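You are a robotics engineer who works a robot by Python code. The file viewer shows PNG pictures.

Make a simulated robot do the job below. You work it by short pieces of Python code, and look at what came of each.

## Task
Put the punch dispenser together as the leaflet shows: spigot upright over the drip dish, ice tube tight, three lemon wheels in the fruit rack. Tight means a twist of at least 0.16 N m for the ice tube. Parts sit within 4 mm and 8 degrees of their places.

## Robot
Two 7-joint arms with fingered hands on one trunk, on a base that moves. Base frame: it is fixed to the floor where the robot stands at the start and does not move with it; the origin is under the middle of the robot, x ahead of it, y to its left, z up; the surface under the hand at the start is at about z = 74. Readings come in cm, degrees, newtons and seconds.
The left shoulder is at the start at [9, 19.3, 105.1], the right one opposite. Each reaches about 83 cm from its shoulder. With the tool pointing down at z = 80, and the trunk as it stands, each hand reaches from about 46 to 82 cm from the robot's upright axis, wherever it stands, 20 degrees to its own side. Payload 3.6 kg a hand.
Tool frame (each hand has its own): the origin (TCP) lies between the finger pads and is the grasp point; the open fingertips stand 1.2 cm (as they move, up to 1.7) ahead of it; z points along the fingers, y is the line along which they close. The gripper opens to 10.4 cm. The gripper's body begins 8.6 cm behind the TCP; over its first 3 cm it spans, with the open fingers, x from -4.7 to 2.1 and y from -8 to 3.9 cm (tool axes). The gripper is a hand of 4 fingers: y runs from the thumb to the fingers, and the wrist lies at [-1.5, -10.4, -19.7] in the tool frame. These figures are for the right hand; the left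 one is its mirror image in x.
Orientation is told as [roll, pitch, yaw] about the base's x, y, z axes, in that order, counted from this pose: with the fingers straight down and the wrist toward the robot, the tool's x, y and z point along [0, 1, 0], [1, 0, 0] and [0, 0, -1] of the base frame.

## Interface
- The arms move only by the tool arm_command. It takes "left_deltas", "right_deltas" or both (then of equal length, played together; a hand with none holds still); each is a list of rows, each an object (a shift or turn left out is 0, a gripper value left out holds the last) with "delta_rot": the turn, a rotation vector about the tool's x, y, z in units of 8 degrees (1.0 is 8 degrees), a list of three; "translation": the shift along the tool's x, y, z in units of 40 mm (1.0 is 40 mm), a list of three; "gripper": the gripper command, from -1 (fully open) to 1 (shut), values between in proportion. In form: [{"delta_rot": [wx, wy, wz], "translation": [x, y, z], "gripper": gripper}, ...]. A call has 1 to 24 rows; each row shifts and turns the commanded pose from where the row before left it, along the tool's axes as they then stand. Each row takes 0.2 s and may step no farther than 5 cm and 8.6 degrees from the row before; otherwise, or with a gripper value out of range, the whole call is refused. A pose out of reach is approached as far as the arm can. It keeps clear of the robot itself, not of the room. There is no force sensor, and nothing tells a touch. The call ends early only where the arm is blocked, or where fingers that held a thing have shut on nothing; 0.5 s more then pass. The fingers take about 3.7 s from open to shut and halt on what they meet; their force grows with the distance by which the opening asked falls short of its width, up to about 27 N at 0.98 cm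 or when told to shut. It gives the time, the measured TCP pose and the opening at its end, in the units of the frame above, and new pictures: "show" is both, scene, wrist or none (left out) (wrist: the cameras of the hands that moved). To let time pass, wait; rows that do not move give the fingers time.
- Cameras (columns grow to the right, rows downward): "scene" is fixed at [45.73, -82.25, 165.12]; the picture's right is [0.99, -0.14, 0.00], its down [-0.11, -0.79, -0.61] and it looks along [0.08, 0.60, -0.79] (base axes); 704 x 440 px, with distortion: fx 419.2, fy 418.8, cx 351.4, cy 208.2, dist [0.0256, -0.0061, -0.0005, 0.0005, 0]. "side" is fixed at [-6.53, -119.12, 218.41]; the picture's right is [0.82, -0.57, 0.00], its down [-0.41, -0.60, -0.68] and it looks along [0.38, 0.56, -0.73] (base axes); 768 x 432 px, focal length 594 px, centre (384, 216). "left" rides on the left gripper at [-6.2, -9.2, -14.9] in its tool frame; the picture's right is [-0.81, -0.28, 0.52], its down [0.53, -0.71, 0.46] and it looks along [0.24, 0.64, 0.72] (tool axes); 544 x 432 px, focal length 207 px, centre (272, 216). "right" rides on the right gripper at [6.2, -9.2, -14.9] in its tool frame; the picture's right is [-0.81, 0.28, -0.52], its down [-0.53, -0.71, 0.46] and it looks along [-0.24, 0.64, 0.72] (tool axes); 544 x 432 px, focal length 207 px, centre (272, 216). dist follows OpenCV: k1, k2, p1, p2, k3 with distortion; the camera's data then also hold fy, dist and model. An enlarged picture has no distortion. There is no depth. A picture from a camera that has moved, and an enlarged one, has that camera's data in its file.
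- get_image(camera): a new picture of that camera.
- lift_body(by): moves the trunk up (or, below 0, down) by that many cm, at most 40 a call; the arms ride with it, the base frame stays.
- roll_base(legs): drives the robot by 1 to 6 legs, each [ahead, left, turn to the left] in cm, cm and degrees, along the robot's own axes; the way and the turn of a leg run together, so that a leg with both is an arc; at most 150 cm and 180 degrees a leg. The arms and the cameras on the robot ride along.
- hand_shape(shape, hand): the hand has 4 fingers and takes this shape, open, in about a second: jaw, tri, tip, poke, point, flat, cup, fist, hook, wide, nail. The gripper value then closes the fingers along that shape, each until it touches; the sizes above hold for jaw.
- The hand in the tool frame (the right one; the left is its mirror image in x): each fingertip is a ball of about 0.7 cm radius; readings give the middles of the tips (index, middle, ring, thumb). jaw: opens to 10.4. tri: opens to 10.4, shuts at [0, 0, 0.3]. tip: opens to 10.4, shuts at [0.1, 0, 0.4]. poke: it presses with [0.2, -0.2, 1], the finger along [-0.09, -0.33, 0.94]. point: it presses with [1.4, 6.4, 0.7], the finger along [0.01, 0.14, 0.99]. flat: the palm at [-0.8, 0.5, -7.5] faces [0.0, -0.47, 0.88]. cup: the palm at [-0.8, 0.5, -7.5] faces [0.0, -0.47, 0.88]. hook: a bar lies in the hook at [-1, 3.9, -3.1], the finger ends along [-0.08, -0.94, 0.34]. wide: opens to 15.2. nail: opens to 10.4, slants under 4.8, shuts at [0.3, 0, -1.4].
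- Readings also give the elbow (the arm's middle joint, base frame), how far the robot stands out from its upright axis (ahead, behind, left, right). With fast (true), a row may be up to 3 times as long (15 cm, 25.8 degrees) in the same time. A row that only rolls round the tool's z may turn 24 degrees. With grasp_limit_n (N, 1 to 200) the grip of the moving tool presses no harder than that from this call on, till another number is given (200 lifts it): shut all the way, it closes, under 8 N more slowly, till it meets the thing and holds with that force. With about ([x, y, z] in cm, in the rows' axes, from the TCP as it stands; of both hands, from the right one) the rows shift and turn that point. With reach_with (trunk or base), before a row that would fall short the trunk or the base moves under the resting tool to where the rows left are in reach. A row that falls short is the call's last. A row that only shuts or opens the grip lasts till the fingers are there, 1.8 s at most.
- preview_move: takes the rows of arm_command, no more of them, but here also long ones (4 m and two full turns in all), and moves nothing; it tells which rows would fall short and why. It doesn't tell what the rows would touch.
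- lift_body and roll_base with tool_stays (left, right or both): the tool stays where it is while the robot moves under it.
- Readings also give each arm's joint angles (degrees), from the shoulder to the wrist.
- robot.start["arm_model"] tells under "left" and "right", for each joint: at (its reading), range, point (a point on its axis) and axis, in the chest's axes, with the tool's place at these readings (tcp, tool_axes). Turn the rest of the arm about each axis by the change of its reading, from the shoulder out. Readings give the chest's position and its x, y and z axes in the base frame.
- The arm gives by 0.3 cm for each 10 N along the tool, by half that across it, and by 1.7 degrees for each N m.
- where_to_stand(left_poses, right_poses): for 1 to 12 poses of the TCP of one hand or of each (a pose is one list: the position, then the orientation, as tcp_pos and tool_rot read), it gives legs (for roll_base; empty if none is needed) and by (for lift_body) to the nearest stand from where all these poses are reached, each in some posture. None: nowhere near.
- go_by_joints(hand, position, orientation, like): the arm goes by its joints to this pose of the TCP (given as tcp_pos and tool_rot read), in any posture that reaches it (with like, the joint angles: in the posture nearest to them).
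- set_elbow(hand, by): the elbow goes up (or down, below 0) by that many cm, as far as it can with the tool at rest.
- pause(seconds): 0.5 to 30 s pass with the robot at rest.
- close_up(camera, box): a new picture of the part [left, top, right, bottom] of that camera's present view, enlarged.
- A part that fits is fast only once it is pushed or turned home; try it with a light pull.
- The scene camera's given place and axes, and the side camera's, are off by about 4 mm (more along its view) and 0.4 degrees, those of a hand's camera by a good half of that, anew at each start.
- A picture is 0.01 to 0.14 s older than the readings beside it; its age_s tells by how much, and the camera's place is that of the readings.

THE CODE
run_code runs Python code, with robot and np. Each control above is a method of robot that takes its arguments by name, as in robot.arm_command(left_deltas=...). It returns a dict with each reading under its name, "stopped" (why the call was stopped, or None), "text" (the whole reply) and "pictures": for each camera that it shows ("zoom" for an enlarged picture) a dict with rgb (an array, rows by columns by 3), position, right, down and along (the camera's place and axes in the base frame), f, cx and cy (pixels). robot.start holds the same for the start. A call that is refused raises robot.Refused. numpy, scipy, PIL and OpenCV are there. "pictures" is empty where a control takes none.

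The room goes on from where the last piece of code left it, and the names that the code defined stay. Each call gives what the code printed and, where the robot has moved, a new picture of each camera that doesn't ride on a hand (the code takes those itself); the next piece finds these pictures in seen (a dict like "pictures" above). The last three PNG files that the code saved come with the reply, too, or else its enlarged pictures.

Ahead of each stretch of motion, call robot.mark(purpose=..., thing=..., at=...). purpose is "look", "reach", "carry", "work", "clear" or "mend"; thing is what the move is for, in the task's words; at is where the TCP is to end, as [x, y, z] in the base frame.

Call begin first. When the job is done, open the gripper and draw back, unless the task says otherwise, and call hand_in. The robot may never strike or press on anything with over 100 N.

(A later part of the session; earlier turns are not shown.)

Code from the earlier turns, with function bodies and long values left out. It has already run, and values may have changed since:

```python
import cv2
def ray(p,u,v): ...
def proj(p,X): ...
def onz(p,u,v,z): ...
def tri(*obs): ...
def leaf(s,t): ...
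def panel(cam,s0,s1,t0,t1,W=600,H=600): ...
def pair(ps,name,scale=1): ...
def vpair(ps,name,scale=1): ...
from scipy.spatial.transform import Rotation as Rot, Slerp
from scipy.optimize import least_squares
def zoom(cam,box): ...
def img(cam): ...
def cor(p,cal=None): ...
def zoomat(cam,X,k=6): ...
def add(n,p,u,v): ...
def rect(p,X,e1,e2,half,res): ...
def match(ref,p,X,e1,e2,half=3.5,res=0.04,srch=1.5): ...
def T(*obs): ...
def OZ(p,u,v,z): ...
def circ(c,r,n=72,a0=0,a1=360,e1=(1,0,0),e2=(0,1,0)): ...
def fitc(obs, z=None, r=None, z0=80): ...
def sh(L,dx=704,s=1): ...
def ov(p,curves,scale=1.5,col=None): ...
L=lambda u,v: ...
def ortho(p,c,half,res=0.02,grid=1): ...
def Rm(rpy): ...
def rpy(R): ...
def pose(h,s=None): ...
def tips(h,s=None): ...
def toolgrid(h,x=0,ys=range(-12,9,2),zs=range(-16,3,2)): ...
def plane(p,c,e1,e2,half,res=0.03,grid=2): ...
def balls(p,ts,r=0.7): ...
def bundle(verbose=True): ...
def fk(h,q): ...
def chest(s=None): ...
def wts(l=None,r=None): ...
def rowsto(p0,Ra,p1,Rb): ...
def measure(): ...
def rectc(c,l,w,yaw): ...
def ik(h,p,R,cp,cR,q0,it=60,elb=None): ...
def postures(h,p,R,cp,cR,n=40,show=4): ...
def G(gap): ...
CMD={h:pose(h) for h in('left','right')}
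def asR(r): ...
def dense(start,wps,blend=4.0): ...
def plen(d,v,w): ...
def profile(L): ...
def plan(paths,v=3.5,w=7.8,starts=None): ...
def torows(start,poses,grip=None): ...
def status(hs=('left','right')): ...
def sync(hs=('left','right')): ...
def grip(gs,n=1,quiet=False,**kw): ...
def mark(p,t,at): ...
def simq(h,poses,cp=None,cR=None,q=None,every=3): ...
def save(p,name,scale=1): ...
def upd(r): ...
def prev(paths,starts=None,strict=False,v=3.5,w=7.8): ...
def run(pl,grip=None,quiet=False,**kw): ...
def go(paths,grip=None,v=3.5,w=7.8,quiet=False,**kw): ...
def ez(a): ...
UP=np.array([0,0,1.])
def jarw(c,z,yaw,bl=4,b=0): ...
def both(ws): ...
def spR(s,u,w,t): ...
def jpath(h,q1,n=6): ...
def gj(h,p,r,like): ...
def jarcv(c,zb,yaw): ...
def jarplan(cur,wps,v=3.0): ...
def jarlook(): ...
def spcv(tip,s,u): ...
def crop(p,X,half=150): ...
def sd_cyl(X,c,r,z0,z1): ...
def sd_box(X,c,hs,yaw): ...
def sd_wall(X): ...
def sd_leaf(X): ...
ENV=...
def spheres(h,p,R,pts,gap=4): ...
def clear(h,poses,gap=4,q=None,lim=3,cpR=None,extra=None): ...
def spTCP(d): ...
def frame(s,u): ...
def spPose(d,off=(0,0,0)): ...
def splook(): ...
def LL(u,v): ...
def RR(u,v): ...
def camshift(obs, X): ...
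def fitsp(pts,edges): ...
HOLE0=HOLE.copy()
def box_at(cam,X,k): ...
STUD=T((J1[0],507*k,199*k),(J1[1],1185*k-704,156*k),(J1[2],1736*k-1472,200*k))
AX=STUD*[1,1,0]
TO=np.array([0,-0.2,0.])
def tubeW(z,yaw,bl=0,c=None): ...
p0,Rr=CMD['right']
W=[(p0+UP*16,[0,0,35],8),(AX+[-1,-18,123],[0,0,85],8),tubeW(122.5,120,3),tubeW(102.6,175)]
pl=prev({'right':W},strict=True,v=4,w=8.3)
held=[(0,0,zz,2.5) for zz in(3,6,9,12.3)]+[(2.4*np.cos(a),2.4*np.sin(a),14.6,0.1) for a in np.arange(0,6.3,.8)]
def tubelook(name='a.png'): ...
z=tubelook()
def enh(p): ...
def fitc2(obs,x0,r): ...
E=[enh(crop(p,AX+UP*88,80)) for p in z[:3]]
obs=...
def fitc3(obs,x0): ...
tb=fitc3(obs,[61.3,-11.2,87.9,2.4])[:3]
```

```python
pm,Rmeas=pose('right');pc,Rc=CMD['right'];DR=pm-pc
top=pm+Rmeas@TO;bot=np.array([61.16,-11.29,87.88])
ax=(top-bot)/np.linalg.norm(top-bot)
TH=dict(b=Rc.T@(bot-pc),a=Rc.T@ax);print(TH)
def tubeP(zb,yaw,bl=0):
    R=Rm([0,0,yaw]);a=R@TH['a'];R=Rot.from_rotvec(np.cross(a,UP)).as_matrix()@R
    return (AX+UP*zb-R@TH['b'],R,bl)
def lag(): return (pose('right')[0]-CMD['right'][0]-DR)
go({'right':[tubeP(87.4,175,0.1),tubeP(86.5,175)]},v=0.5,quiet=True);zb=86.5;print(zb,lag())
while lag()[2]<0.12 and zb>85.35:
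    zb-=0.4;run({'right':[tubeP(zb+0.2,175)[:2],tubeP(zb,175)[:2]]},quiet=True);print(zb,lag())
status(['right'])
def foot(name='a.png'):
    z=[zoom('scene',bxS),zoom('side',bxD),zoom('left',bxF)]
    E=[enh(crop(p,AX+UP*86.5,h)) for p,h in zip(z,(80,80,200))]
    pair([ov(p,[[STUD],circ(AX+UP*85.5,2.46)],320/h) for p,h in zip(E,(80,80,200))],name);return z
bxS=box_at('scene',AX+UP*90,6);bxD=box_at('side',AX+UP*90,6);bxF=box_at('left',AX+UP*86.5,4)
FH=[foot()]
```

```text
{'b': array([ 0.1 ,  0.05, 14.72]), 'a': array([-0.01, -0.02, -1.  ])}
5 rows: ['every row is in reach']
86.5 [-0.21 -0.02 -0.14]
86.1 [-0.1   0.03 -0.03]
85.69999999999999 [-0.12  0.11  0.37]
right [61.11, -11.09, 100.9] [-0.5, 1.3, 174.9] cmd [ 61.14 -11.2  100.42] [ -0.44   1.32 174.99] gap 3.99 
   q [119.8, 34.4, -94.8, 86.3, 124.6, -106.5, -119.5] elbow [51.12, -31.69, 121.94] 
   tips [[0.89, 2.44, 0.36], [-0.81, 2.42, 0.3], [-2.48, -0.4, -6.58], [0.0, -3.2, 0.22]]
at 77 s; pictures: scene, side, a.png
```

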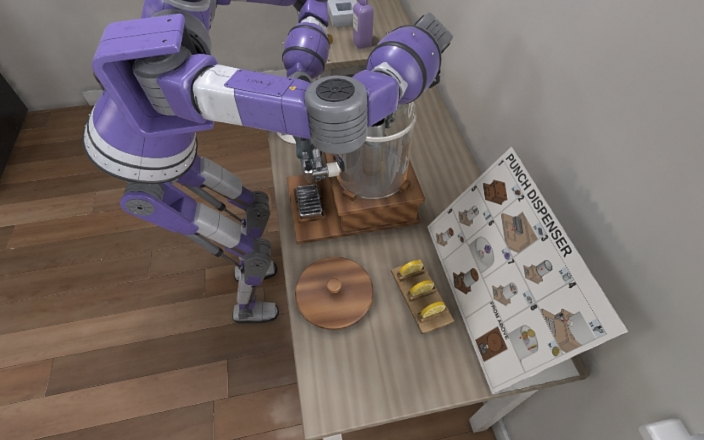

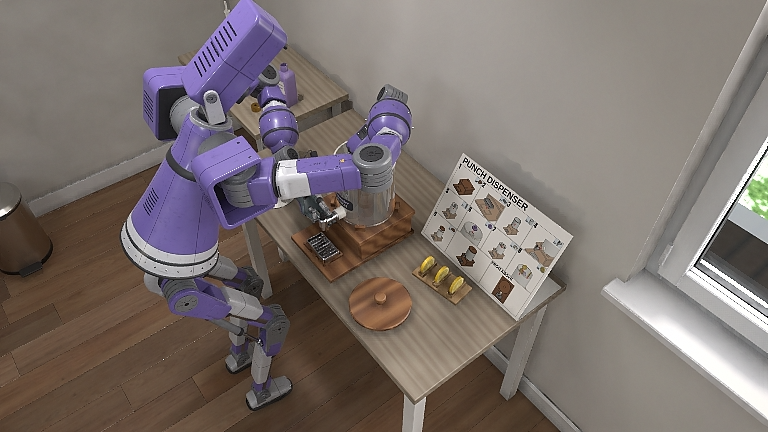

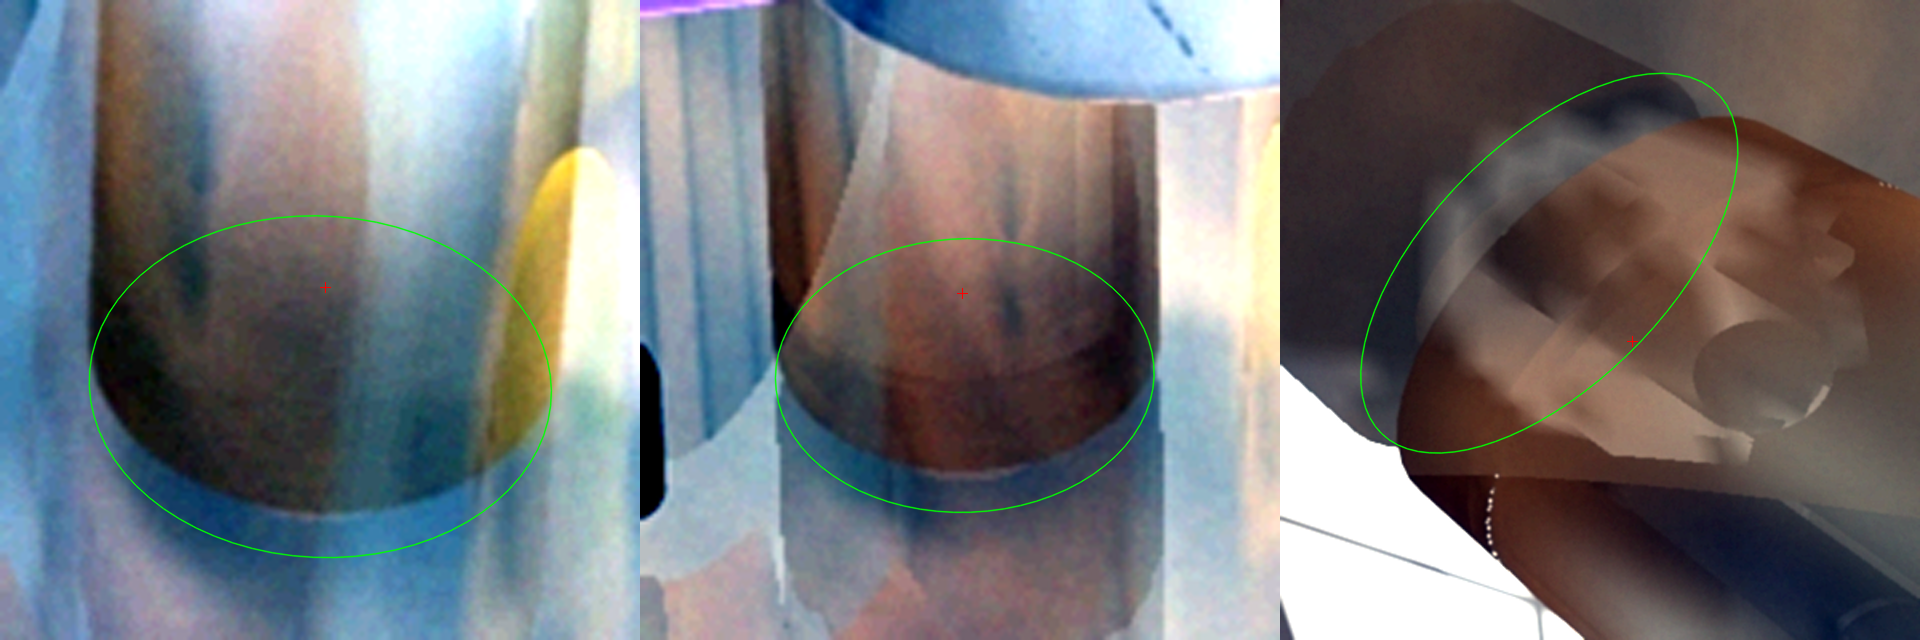

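```python
bxJ=box_at('scene',HOLE0,6);JH=[zoom('scene',bxJ)]
def twist(deg,yc,first=None,step=13,**kw):
    """pure rolls about the tube's axis (tool y offset yc); deg>0 is clockwise seen from above"""
    ab=np.array([0,yc,0.]);p,R=CMD['right'];rows=[]
    if first is not None:
        rows.append(rowsto(p+R@ab,R,first[0]+first[1]@ab,first[1]));p,R=first[:2]
    fr=np.diff(np.r_[0,profile(abs(deg)/step)])
    rows+=[{'delta_rot':[0,0,float(deg*f/8)]} for f in fr]
    R2=R@Rot.from_euler('z',deg,degrees=True).as_matrix();p2=p+R@ab-R2@ab
    t=robot.preview_move(right_deltas=rows)['text'];assert 'fall short' not in t,t
    r=upd(robot.arm_command(right_deltas=rows,about=[float(a) for a in ab],**kw))
    if r['stopped'] or 'out of reach' in r['text']: print(r['text']);sync(['right']);raise RuntimeError
    CMD['right']=(p2,R2);status()
TO=np.array([0,-0.28,0.])
mark('work','ice tube',tubeW(100.6,-45)[0])
twist(220,-0.28,first=tubeW(100.55,175),grasp_limit_n=12)
FH.append(foot());JH.append(zoom('scene',bxJ));pair(JH[-2:],'b.png',1.4)
```

```text
left [48.15, -12.45, 88.46] [-63.8, 88.9, 31.2] cmd [ 48.15 -12.39  88.47] [-57.7   88.85  37.  ] gap 1.48 
   q [99.1, 24.5, -120.0, 123.9, 9.6, -28.1, -123.0] elbow [51.47, 32.63, 110.33] 
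   tips [[-0.89, 1.5, 0.3], [0.88, 1.41, 0.32], [2.48, -0.39, -6.63], [-0.04, -1.42, 0.27]]
right [61.67, -11.37, 100.78] [0.1, -0.2, -44.8] cmd [ 61.62 -11.41 100.55] [  0.   0. -45.] gap 4.06 
   q [131.8, 37.5, -106.7, 128.4, 69.3, -102.7, 133.2] elbow [49.27, -32.9, 126.76] 
   tips [[0.92, 2.62, 0.33], [-0.94, 2.63, 0.41], [-2.48, -0.4, -6.58], [-0.07, -3.08, 0.32]]
at 81 s; pictures: scene, side, a.png, b.png
```

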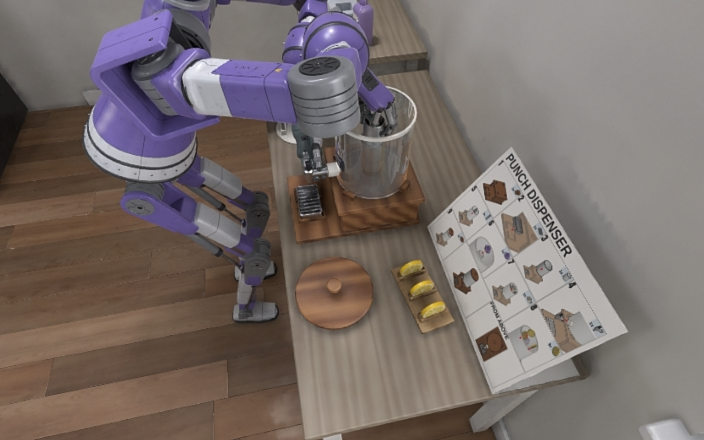

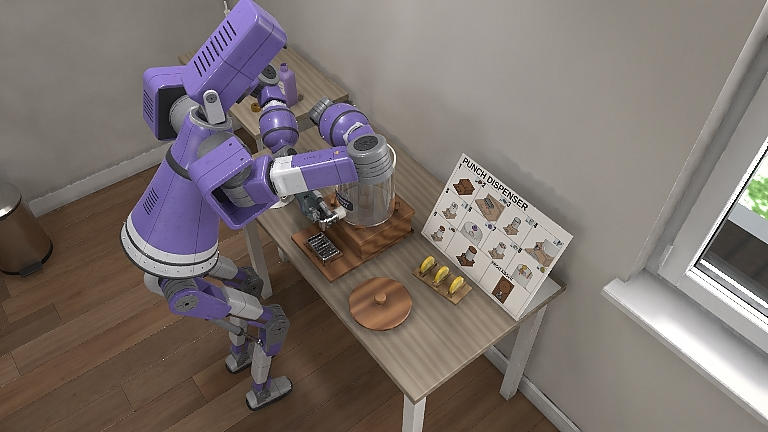

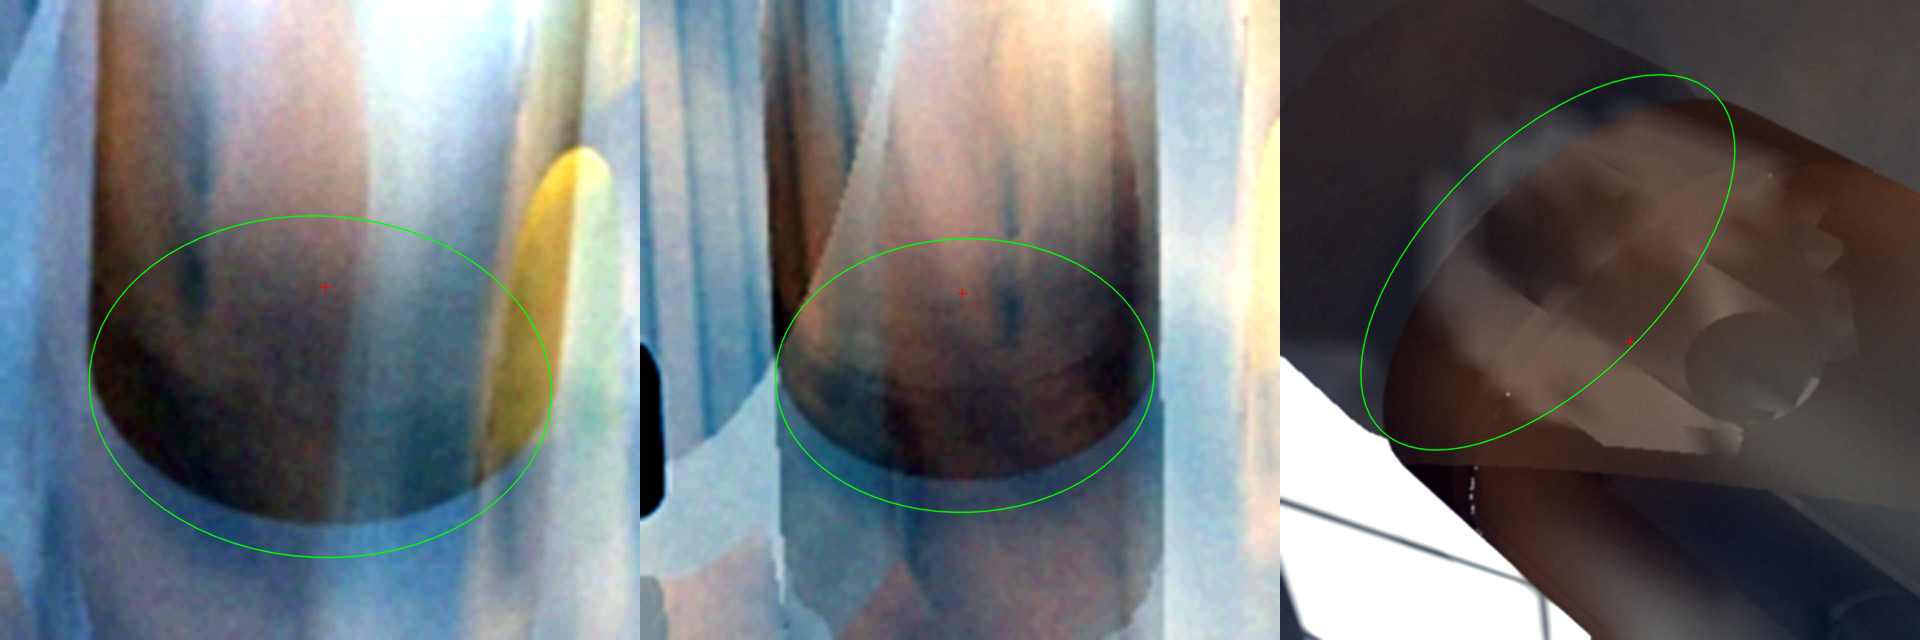

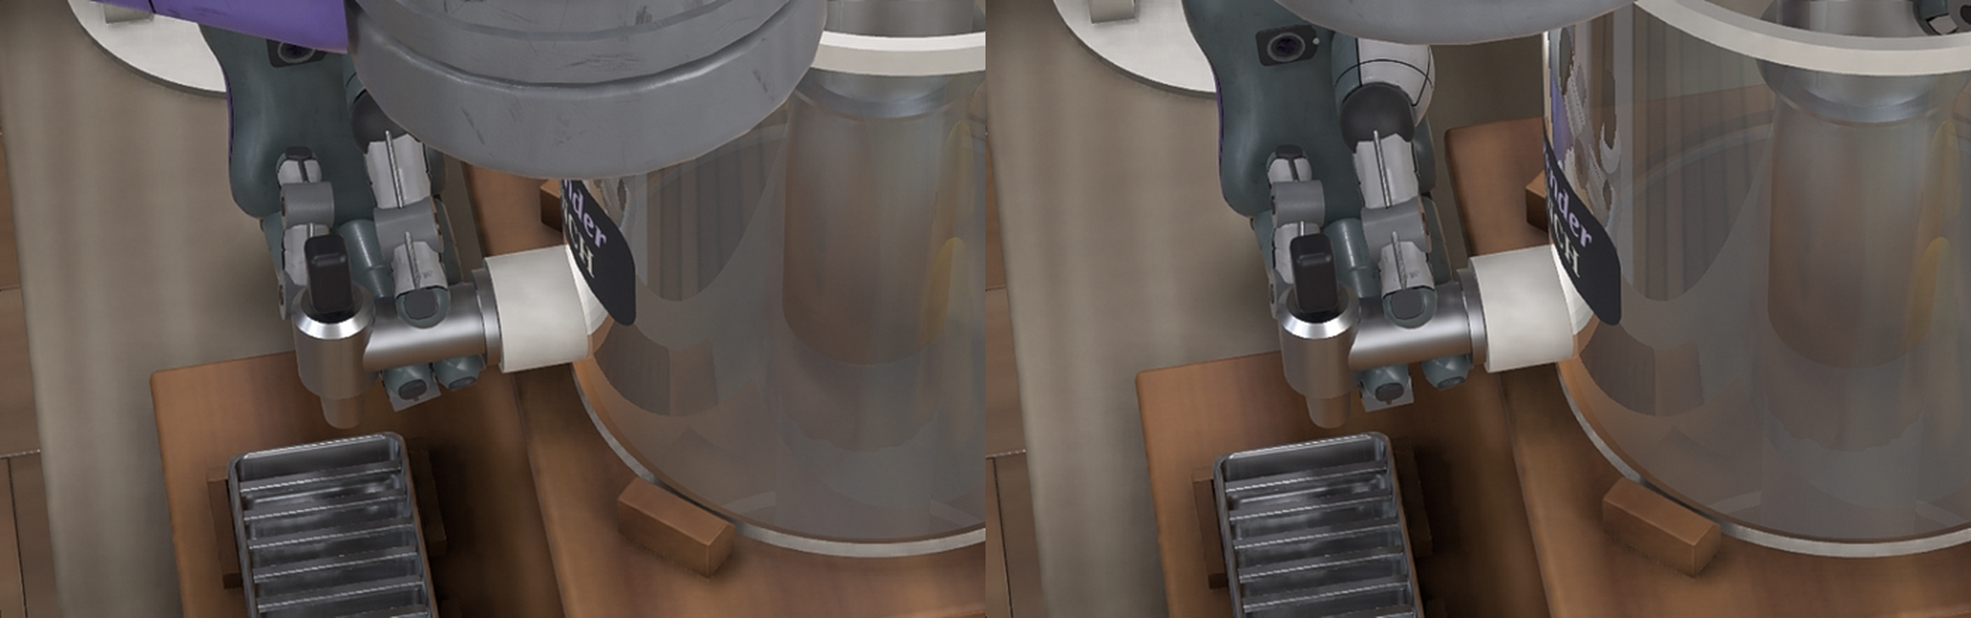

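```python
def footz(z):
    # height of the tube's foot from the strongest edge along its front arc (scene, side)
    out=[]
    for p in z:
        q=cor(p);g=cv2.GaussianBlur(p['rgb'].astype(np.float32),(0,0),0.8);a0=np.degrees(np.arctan2(*(q['position']-AX)[1::-1]))
        zs=np.arange(85.2,86.7,0.01);val=[]
        for zz in zs:
            uv=(proj(q,circ(AX+UP*zz,2.48,80,a0-45,a0+45))-0.5).astype(np.float32)
            val.append(cv2.remap(g,uv[None,:,0],uv[None,:,1],cv2.INTER_LINEAR)[0].mean(0))
        val=np.array(val);d=np.convolve(np.gradient(val[:,2]-0.5*val[:,0]),np.hanning(15),'same');out.append(round(float(zs[10:-10][d[10:-10].argmin()]),2))
    return out
print([footz(z) for z in FH])
def stroke(y0,y1,zc,force=12):
    cur=rpy(CMD['right'][1])[2]
    grip({'right':G(6.2)},quiet=True)
    twist(-(y0-cur),-0.28,step=22)
    grip({'right':1},quiet=True,grasp_limit_n=force)
    twist(y0-y1,-0.28,first=tubeW(zc,y0),step=14)
    FH.append(foot());JH.append(zoom('scene',bxJ));pair(JH[-2:],'b.png',1.4);print([footz(z) for z in FH])
stroke(180,-70,100.37)
```

```text
[[86.21, 86.28, 86.48], [86.03, 86.11, 86.1]]
left [48.16, -12.46, 88.46] [-59.9, 89.0, 34.9] cmd [ 48.15 -12.39  88.47] [-57.7   88.85  37.  ] gap 1.48 
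   q [99.7, 24.5, -120.0, 124.4, 9.7, -28.4, -122.7] elbow [51.69, 32.33, 110.57] 
   tips [[-0.89, 1.5, 0.3], [0.88, 1.41, 0.32], [2.48, -0.39, -6.63], [-0.04, -1.42, 0.27]]
right [61.14, -11.24, 100.62] [-0.1, -0.2, -179.6] cmd [ 61.14 -11.21 100.55] [  0.   0. 180.] gap 6.23 
   q [121.4, 32.2, -98.2, 84.7, 125.4, -108.0, -124.8] elbow [51.58, -30.86, 122.14] 
   tips [[0.87, 3.8, 0.35], [-0.82, 3.88, 0.37], [-2.56, -0.7, -5.49], [-0.04, -3.9, 0.29]]
left [48.1, -12.47, 88.45] [-56.0, 89.1, 38.6] cmd [ 48.15 -12.39  88.47] [-57.7   88.85  37.  ] gap 1.45 
   q [99.5, 24.4, -120.1, 124.2, 9.7, -28.2, -122.7] elbow [51.92, 32.63, 110.42] 
   tips [[-0.85, 1.47, 0.32], [0.63, 1.47, 0.28], [2.48, -0.39, -6.63], [-0.04, -1.42, 0.27]]
right [61.48, -11.54, 100.2] [-0.1, -0.1, -70.1] cmd [ 61.52 -11.48 100.37] [  0.   0. -70.] gap 3.94 
   q [139.3, 27.9, -116.2, 118.7, 86.7, -101.5, 155.1] elbow [50.53, -28.92, 130.5] 
   tips [[0.9, 2.42, 0.36], [-0.88, 2.35, 0.41], [-2.52, -0.54, -6.68], [0.04, -3.29, 0.32]]
[[86.21, 86.28, 86.48], [86.03, 86.11, 86.1], [85.86, 85.91, 85.87]]
at 92 s; pictures: scene, side, a.png, b.png
```

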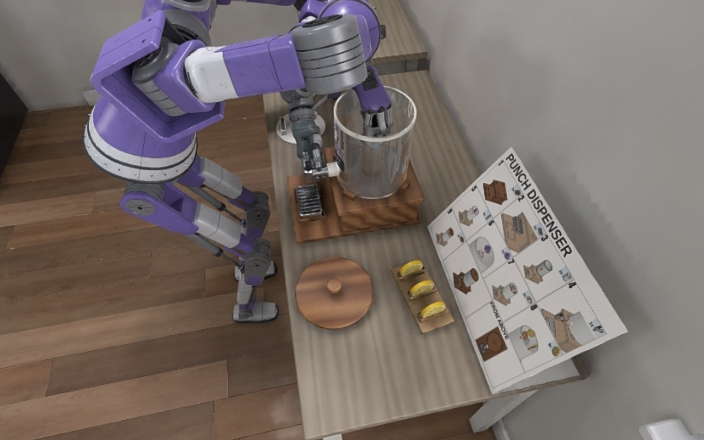

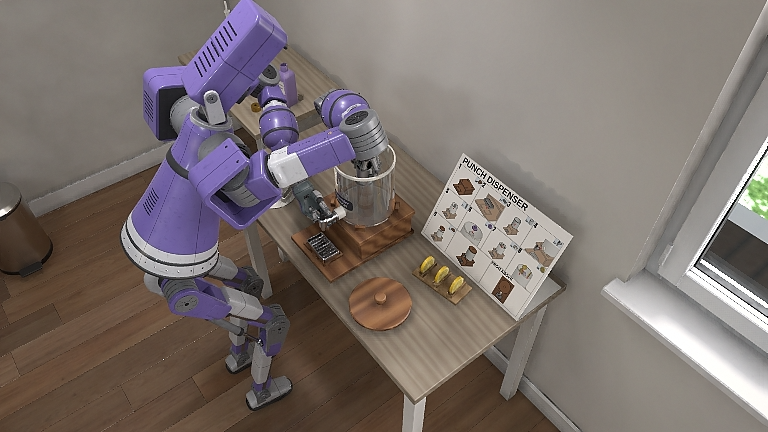

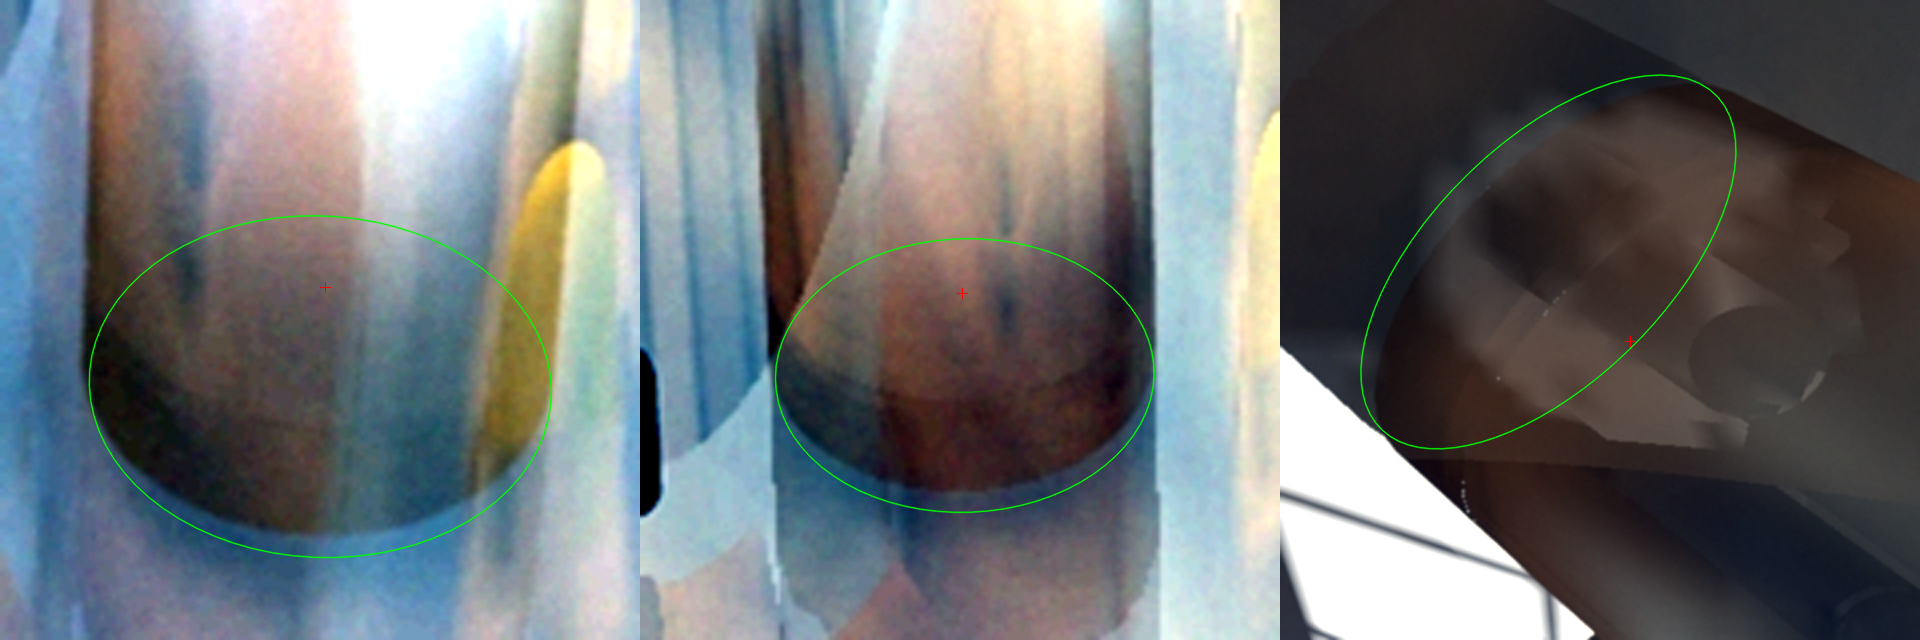

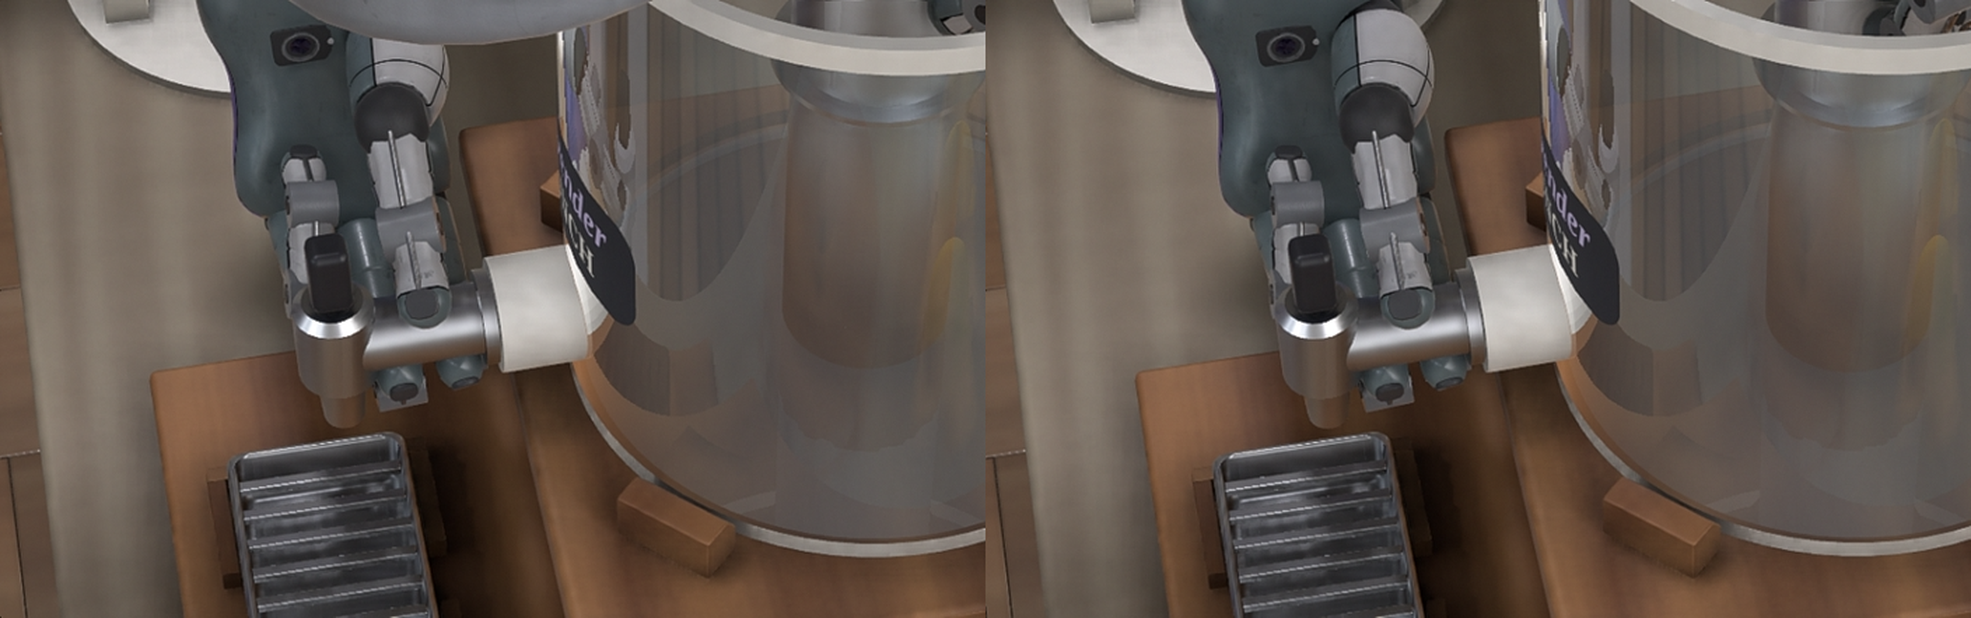

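```python
stroke(180,-70,100.2)
def enh2(p):
    q=dict(p);a=cv2.GaussianBlur(p['rgb'],(0,0),0.7).astype(float);lo,hi=np.percentile(a,[1,80],axis=(0,1))
    q['rgb']=np.clip((a-lo)/(hi-lo)*190+20,0,255).astype(np.uint8);return q
pair([enh2(f[2]) for f in FH],'c.png')
```

```text
left [48.25, -12.4, 88.48] [-61.8, 89.0, 33.0] cmd [ 48.15 -12.39  88.47] [-57.7   88.85  37.  ] gap 1.54 
   q [99.5, 24.5, -120.1, 124.1, 9.6, -28.2, -122.8] elbow [51.92, 32.63, 110.42] 
   tips [[-0.77, 1.4, 0.19], [1.21, 1.46, 0.3], [2.48, -0.39, -6.63], [0.06, -1.29, 0.2]]
right [61.17, -11.21, 100.25] [0.0, -0.2, -179.7] cmd [ 61.14 -11.21 100.37] [  0.   0. 180.] gap 6.37 
   q [124.2, 31.7, -103.1, 84.7, 127.7, -105.5, -126.6] elbow [51.58, -30.15, 123.29] 
   tips [[0.9, 3.77, 0.41], [-0.86, 3.82, 0.33], [-2.48, -0.65, -5.66], [0.01, -3.76, 0.35]]
left [48.19, -12.3, 88.49] [-53.2, 89.1, 41.5] cmd [ 48.15 -12.39  88.47] [-57.7   88.85  37.  ] gap 1.54 
   q [99.6, 24.5, -120.1, 124.3, 9.7, -28.1, -122.7] elbow [51.76, 32.74, 110.46] 
   tips [[-0.77, 1.4, 0.19], [1.17, 1.4, 0.29], [2.48, -0.39, -6.63], [0.11, -1.29, 0.16]]
right [61.65, -11.58, 100.15] [0.1, -0.5, -70.0] cmd [ 61.52 -11.48 100.2 ] [  0.   0. -70.] gap 3.79 
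   q [138.3, 27.9, -115.6, 118.7, 85.7, -102.5, 155.4] elbow [50.92, -28.71, 130.0] 
   tips [[0.86, 2.33, 0.44], [-0.98, 2.53, 0.51], [-2.66, -0.42, -6.57], [-0.26, -3.21, 0.3]]
[[86.21, 86.28, 86.48], [86.03, 86.11, 86.1], [85.86, 85.91, 85.87], [85.37, 85.4, 85.64]]
at 103 s; pictures: scene, side, a.png, b.png, c.png
```

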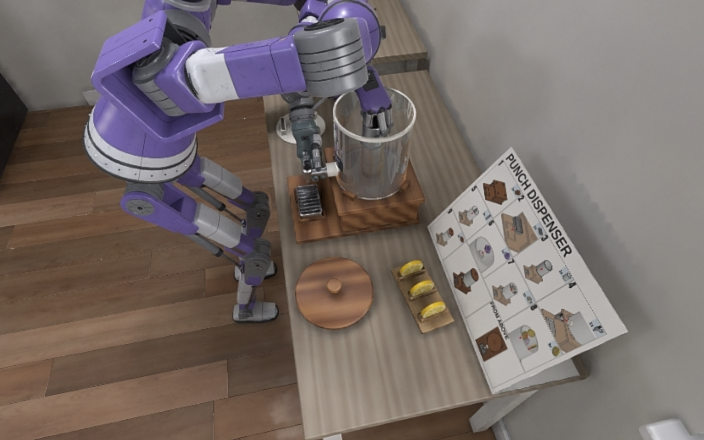

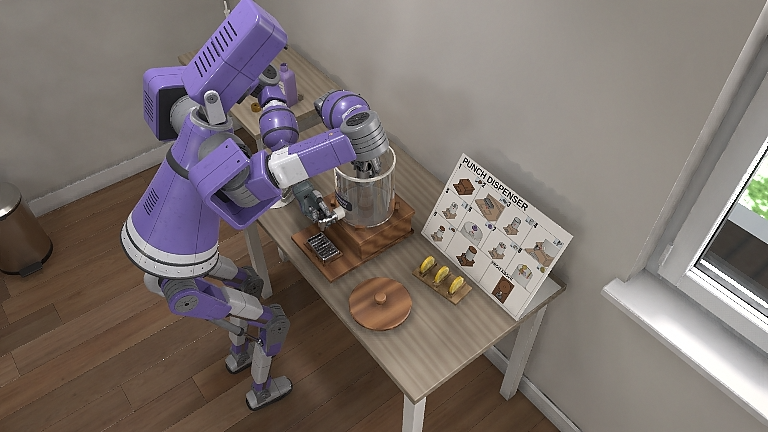

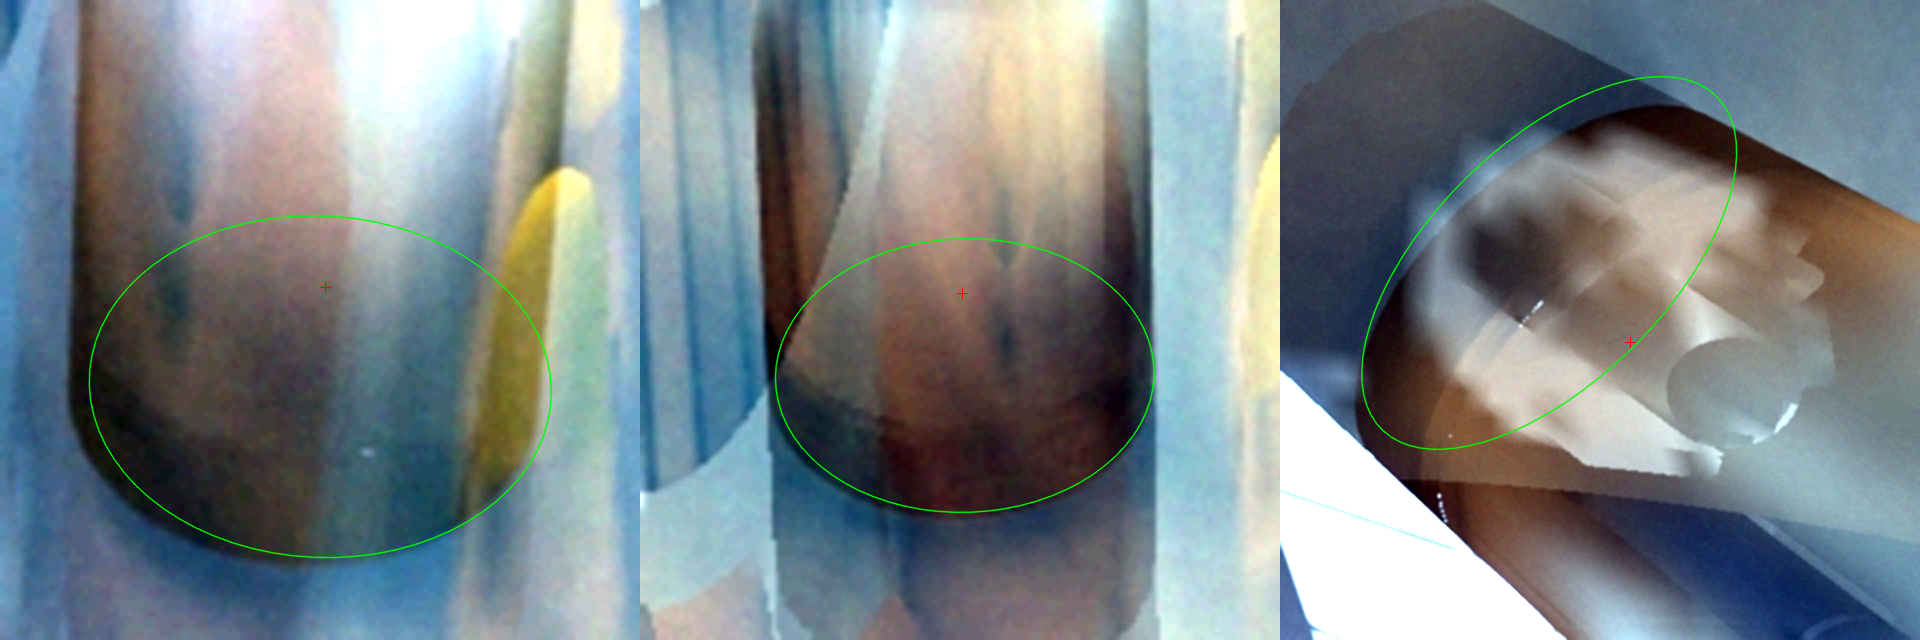

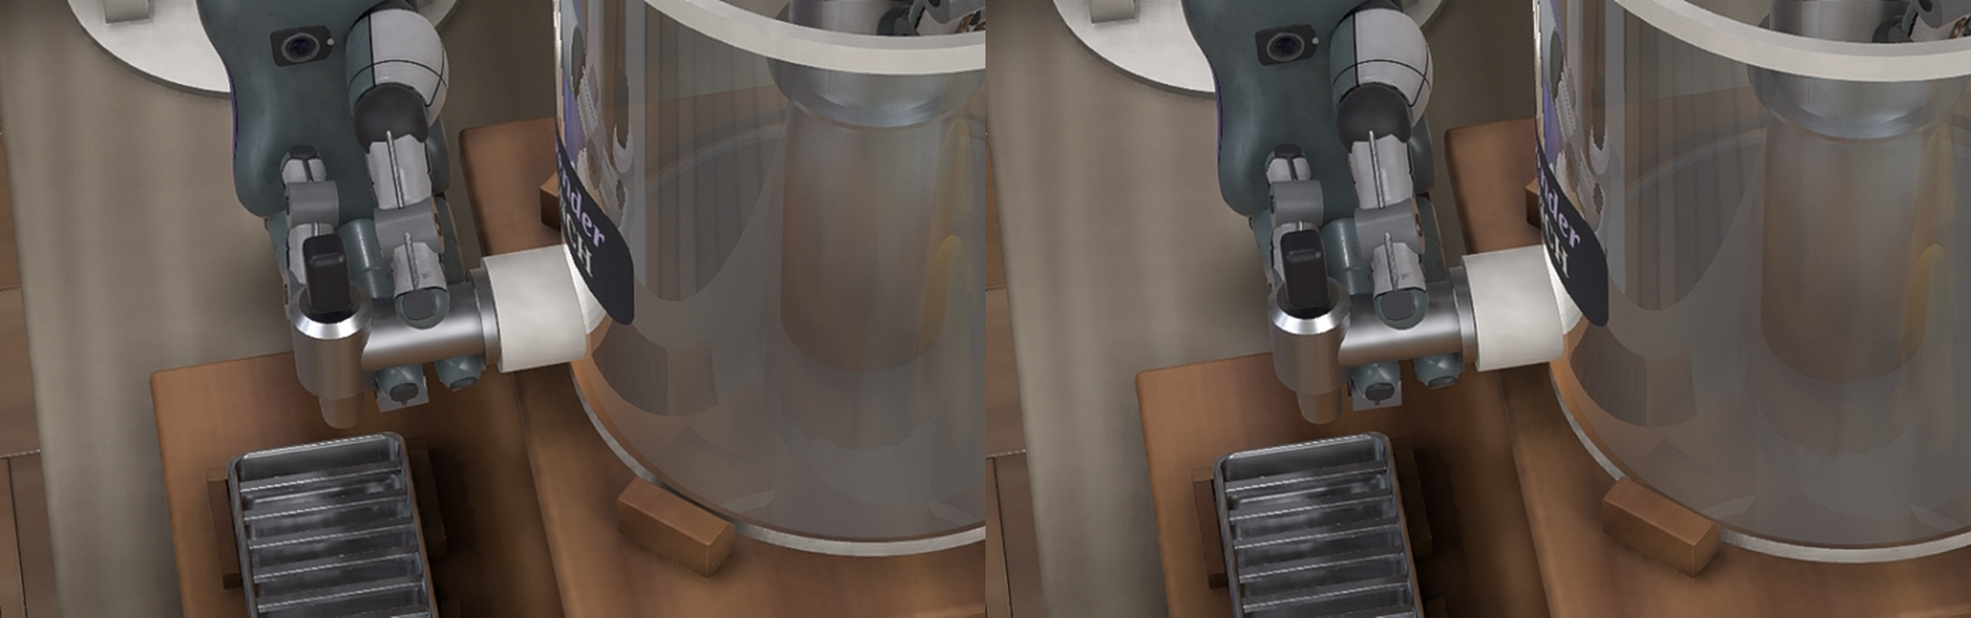

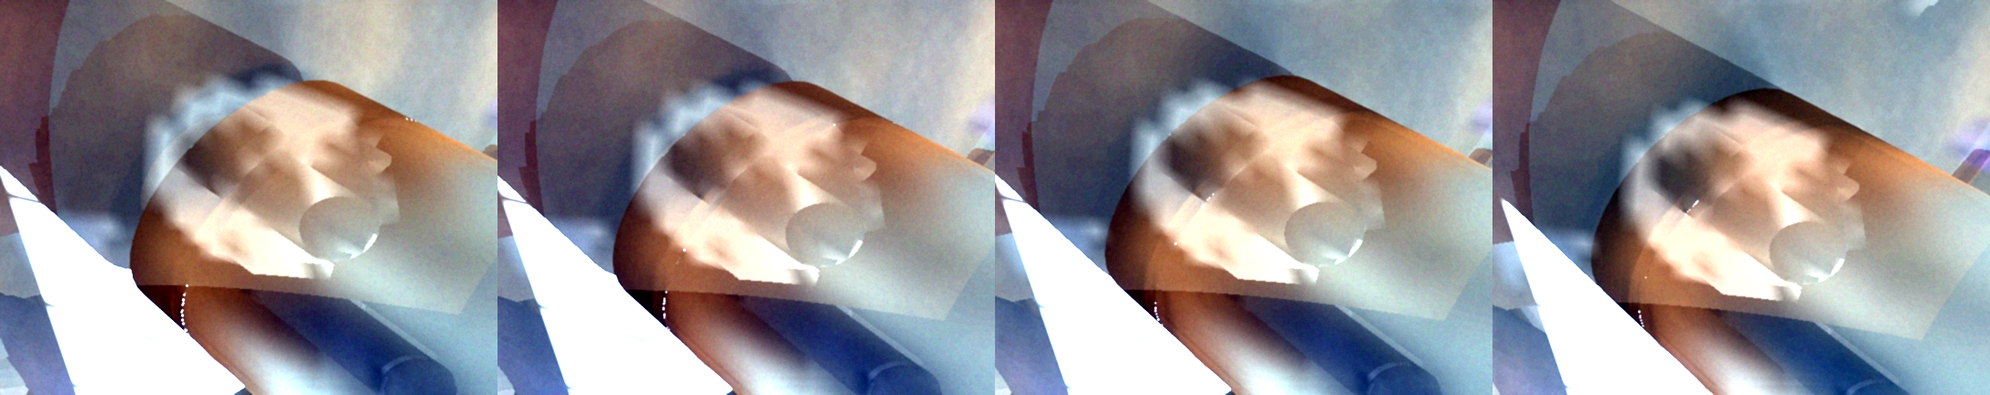

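```python
bxT=box_at('right',AX+UP*99,4.5);bxT2=box_at('scene',AX+UP*99,6)
TT=[(zoom('right',bxT),zoom('scene',bxT2))]
def hp(p):
    q=dict(p);g=cv2.cvtColor(p['rgb'],cv2.COLOR_RGB2GRAY).astype(float);d=cv2.GaussianBlur(g,(0,0),0.9)-cv2.GaussianBlur(g,(0,0),6)
    q['rgb']=np.repeat(np.clip(128+d*14,0,255).astype(np.uint8)[...,None],3,2);return q
pair(TT[0],'a.png',1.6);pair([hp(p) for p in TT[0]],'b.png',1.6)
```

```text
at 103 s; pictures: a.png, b.png
```

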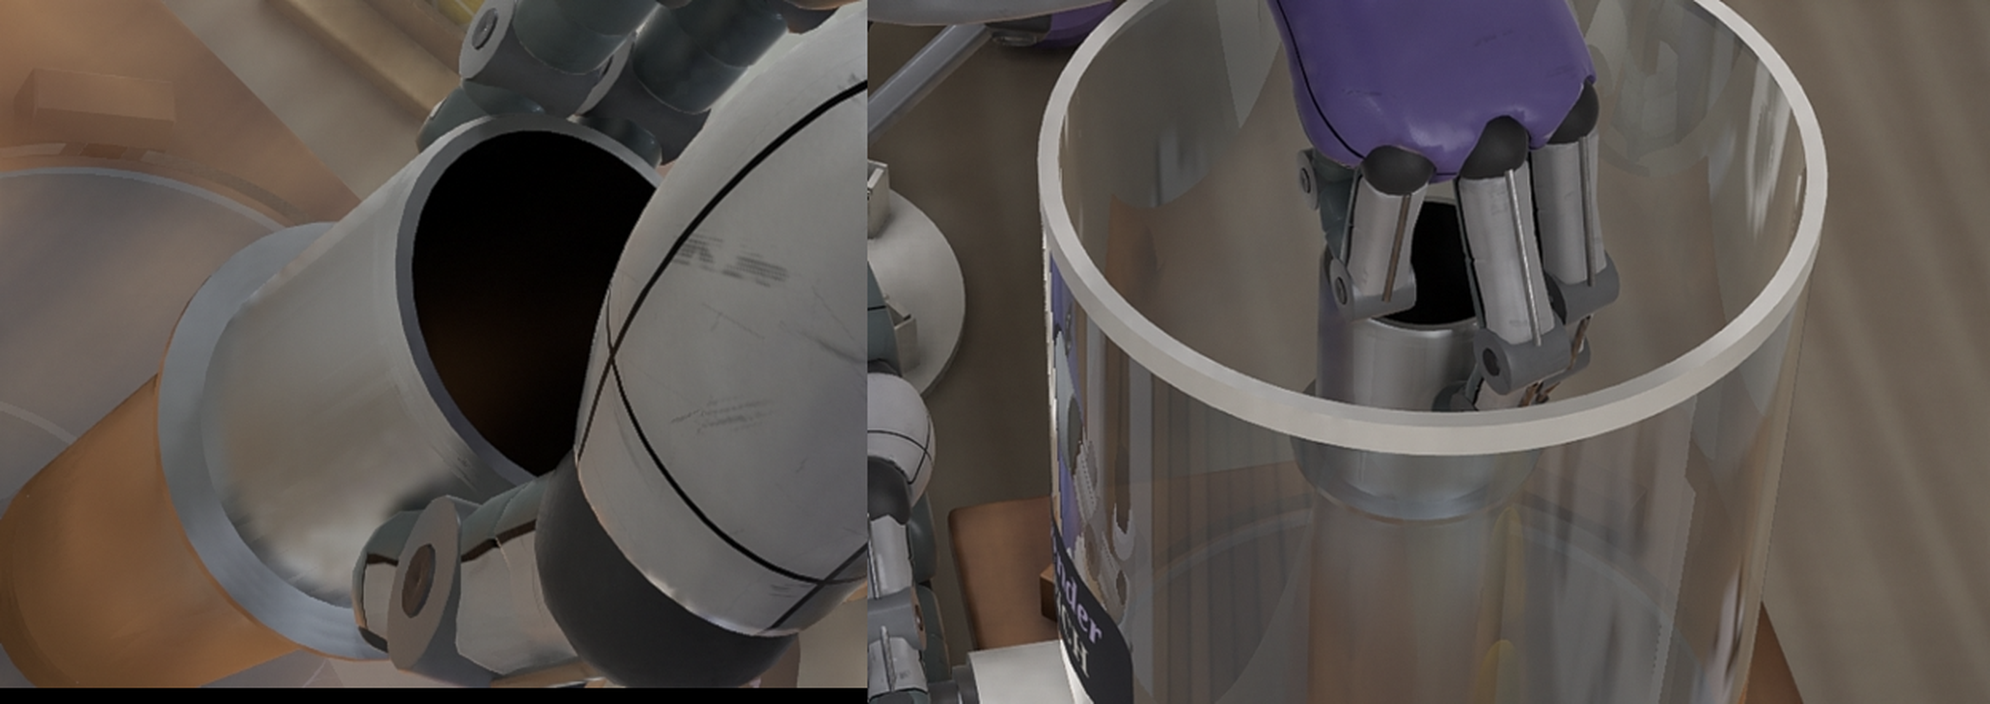

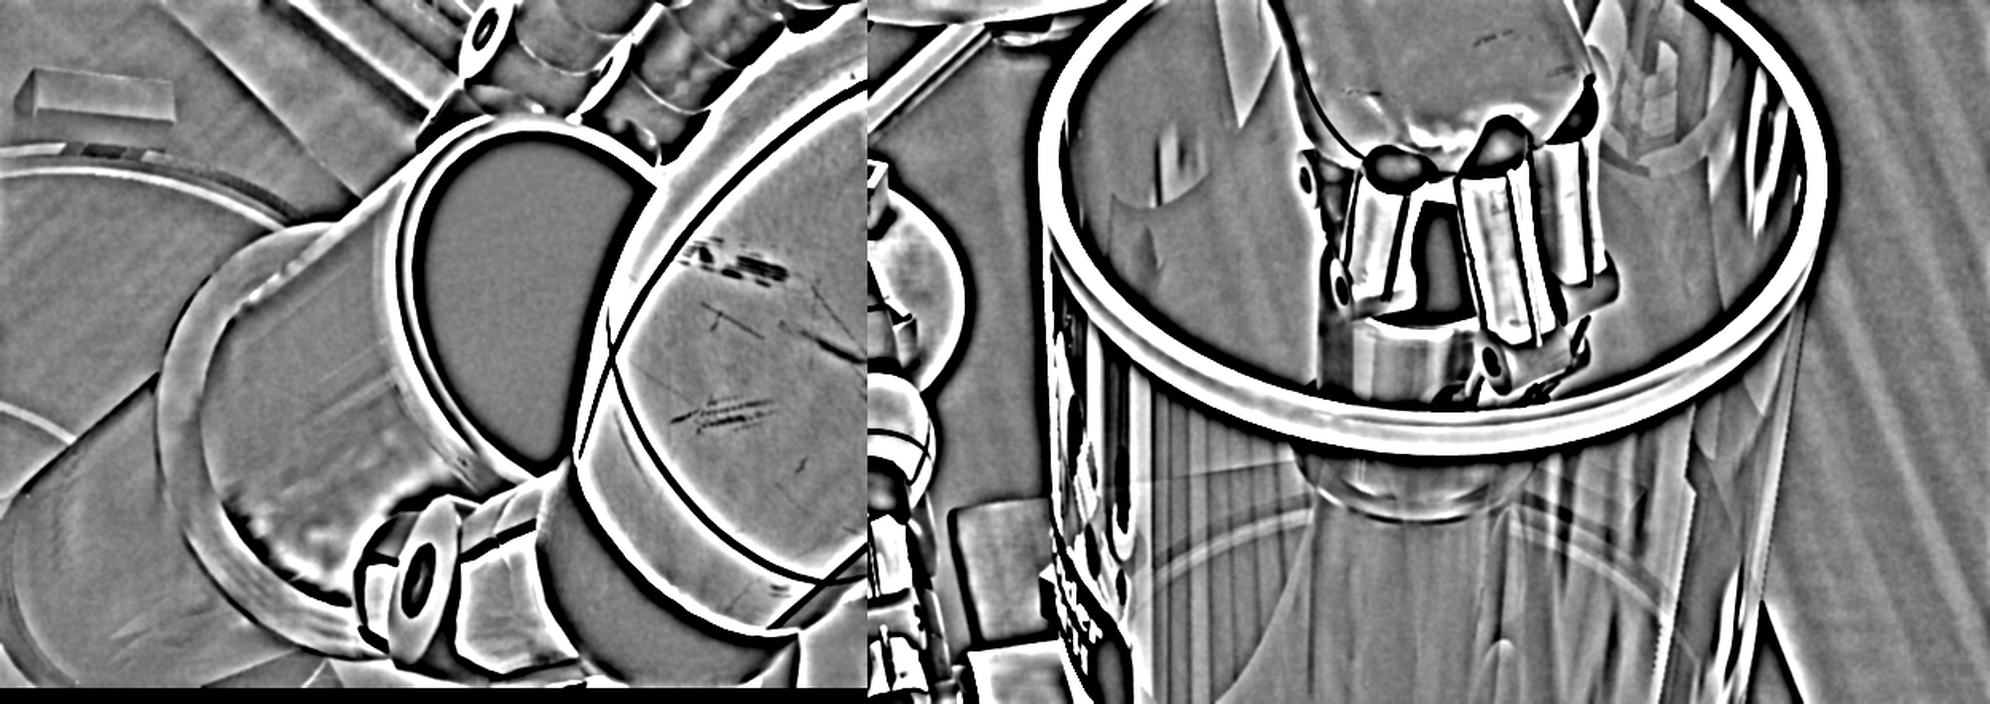

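```python
mark('work','ice tube',tubeW(100.2,-85)[0])
twist(15,-0.28,step=5,grasp_limit_n=14)
TT.append((zoom('right',bxT),zoom('scene',bxT2)));FH.append(foot());JH.append(zoom('scene',bxJ));print([footz(z) for z in FH])
def unwrap(p,c,a0=-140,a1=-20,z0=96.6,z1=101.3):
    A=np.radians(np.arange(a0,a1,0.2));zz=np.arange(z1,z0,-0.015)
    X=np.array([[c[0]+2.46*np.cos(a),c[1]+2.46*np.sin(a),z_] for z_ in zz for a in A])
    uv=(proj(cor(p),X)-.5).astype(np.float32).reshape(len(zz),len(A),2)
    return {'rgb':cv2.remap(hp(p)['rgb'],uv[...,0],uv[...,1],cv2.INTER_LINEAR)}
c=AX+[-.2,-.2,0];print([np.degrees(np.arctan2(*(t[0]['position']-c)[1::-1])) for t in TT])
vpair([unwrap(t[0],c,70,210) for t in TT],'a.png',2);pair([hp(t[0]) for t in TT],'b.png',1.8);pair(JH[-2:],'c.png',1.4)
```

```text
left [48.17, -12.27, 88.49] [-52.4, 89.2, 42.3] cmd [ 48.15 -12.39  88.47] [-57.7   88.85  37.  ] gap 1.54 
   q [99.5, 24.6, -120.2, 124.2, 9.6, -28.0, -122.8] elbow [51.87, 32.87, 110.58] 
   tips [[-0.77, 1.4, 0.19], [1.17, 1.4, 0.29], [2.48, -0.39, -6.63], [0.11, -1.29, 0.16]]
right [61.48, -11.69, 100.16] [0.1, -0.3, -84.1] cmd [ 61.45 -11.49 100.2 ] [  0.   0. -85.] gap 3.75 
   q [139.4, 24.7, -117.9, 112.5, 94.6, -102.5, 164.5] elbow [51.14, -27.13, 130.66] 
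   tips [[1.09, 2.29, 0.4], [-0.89, 2.57, 0.45], [-2.66, -0.42, -6.57], [-0.42, -3.14, 0.25]]
[[86.21, 86.28, 86.48], [86.03, 86.11, 86.1], [85.86, 85.91, 85.87], [85.37, 85.4, 85.64], [85.34, 85.38, 85.58]]
[np.float64(75.03169747497964), np.float64(61.05153384134097)]
at 105 s; pictures: scene, side, a.png, b.png, c.png
```

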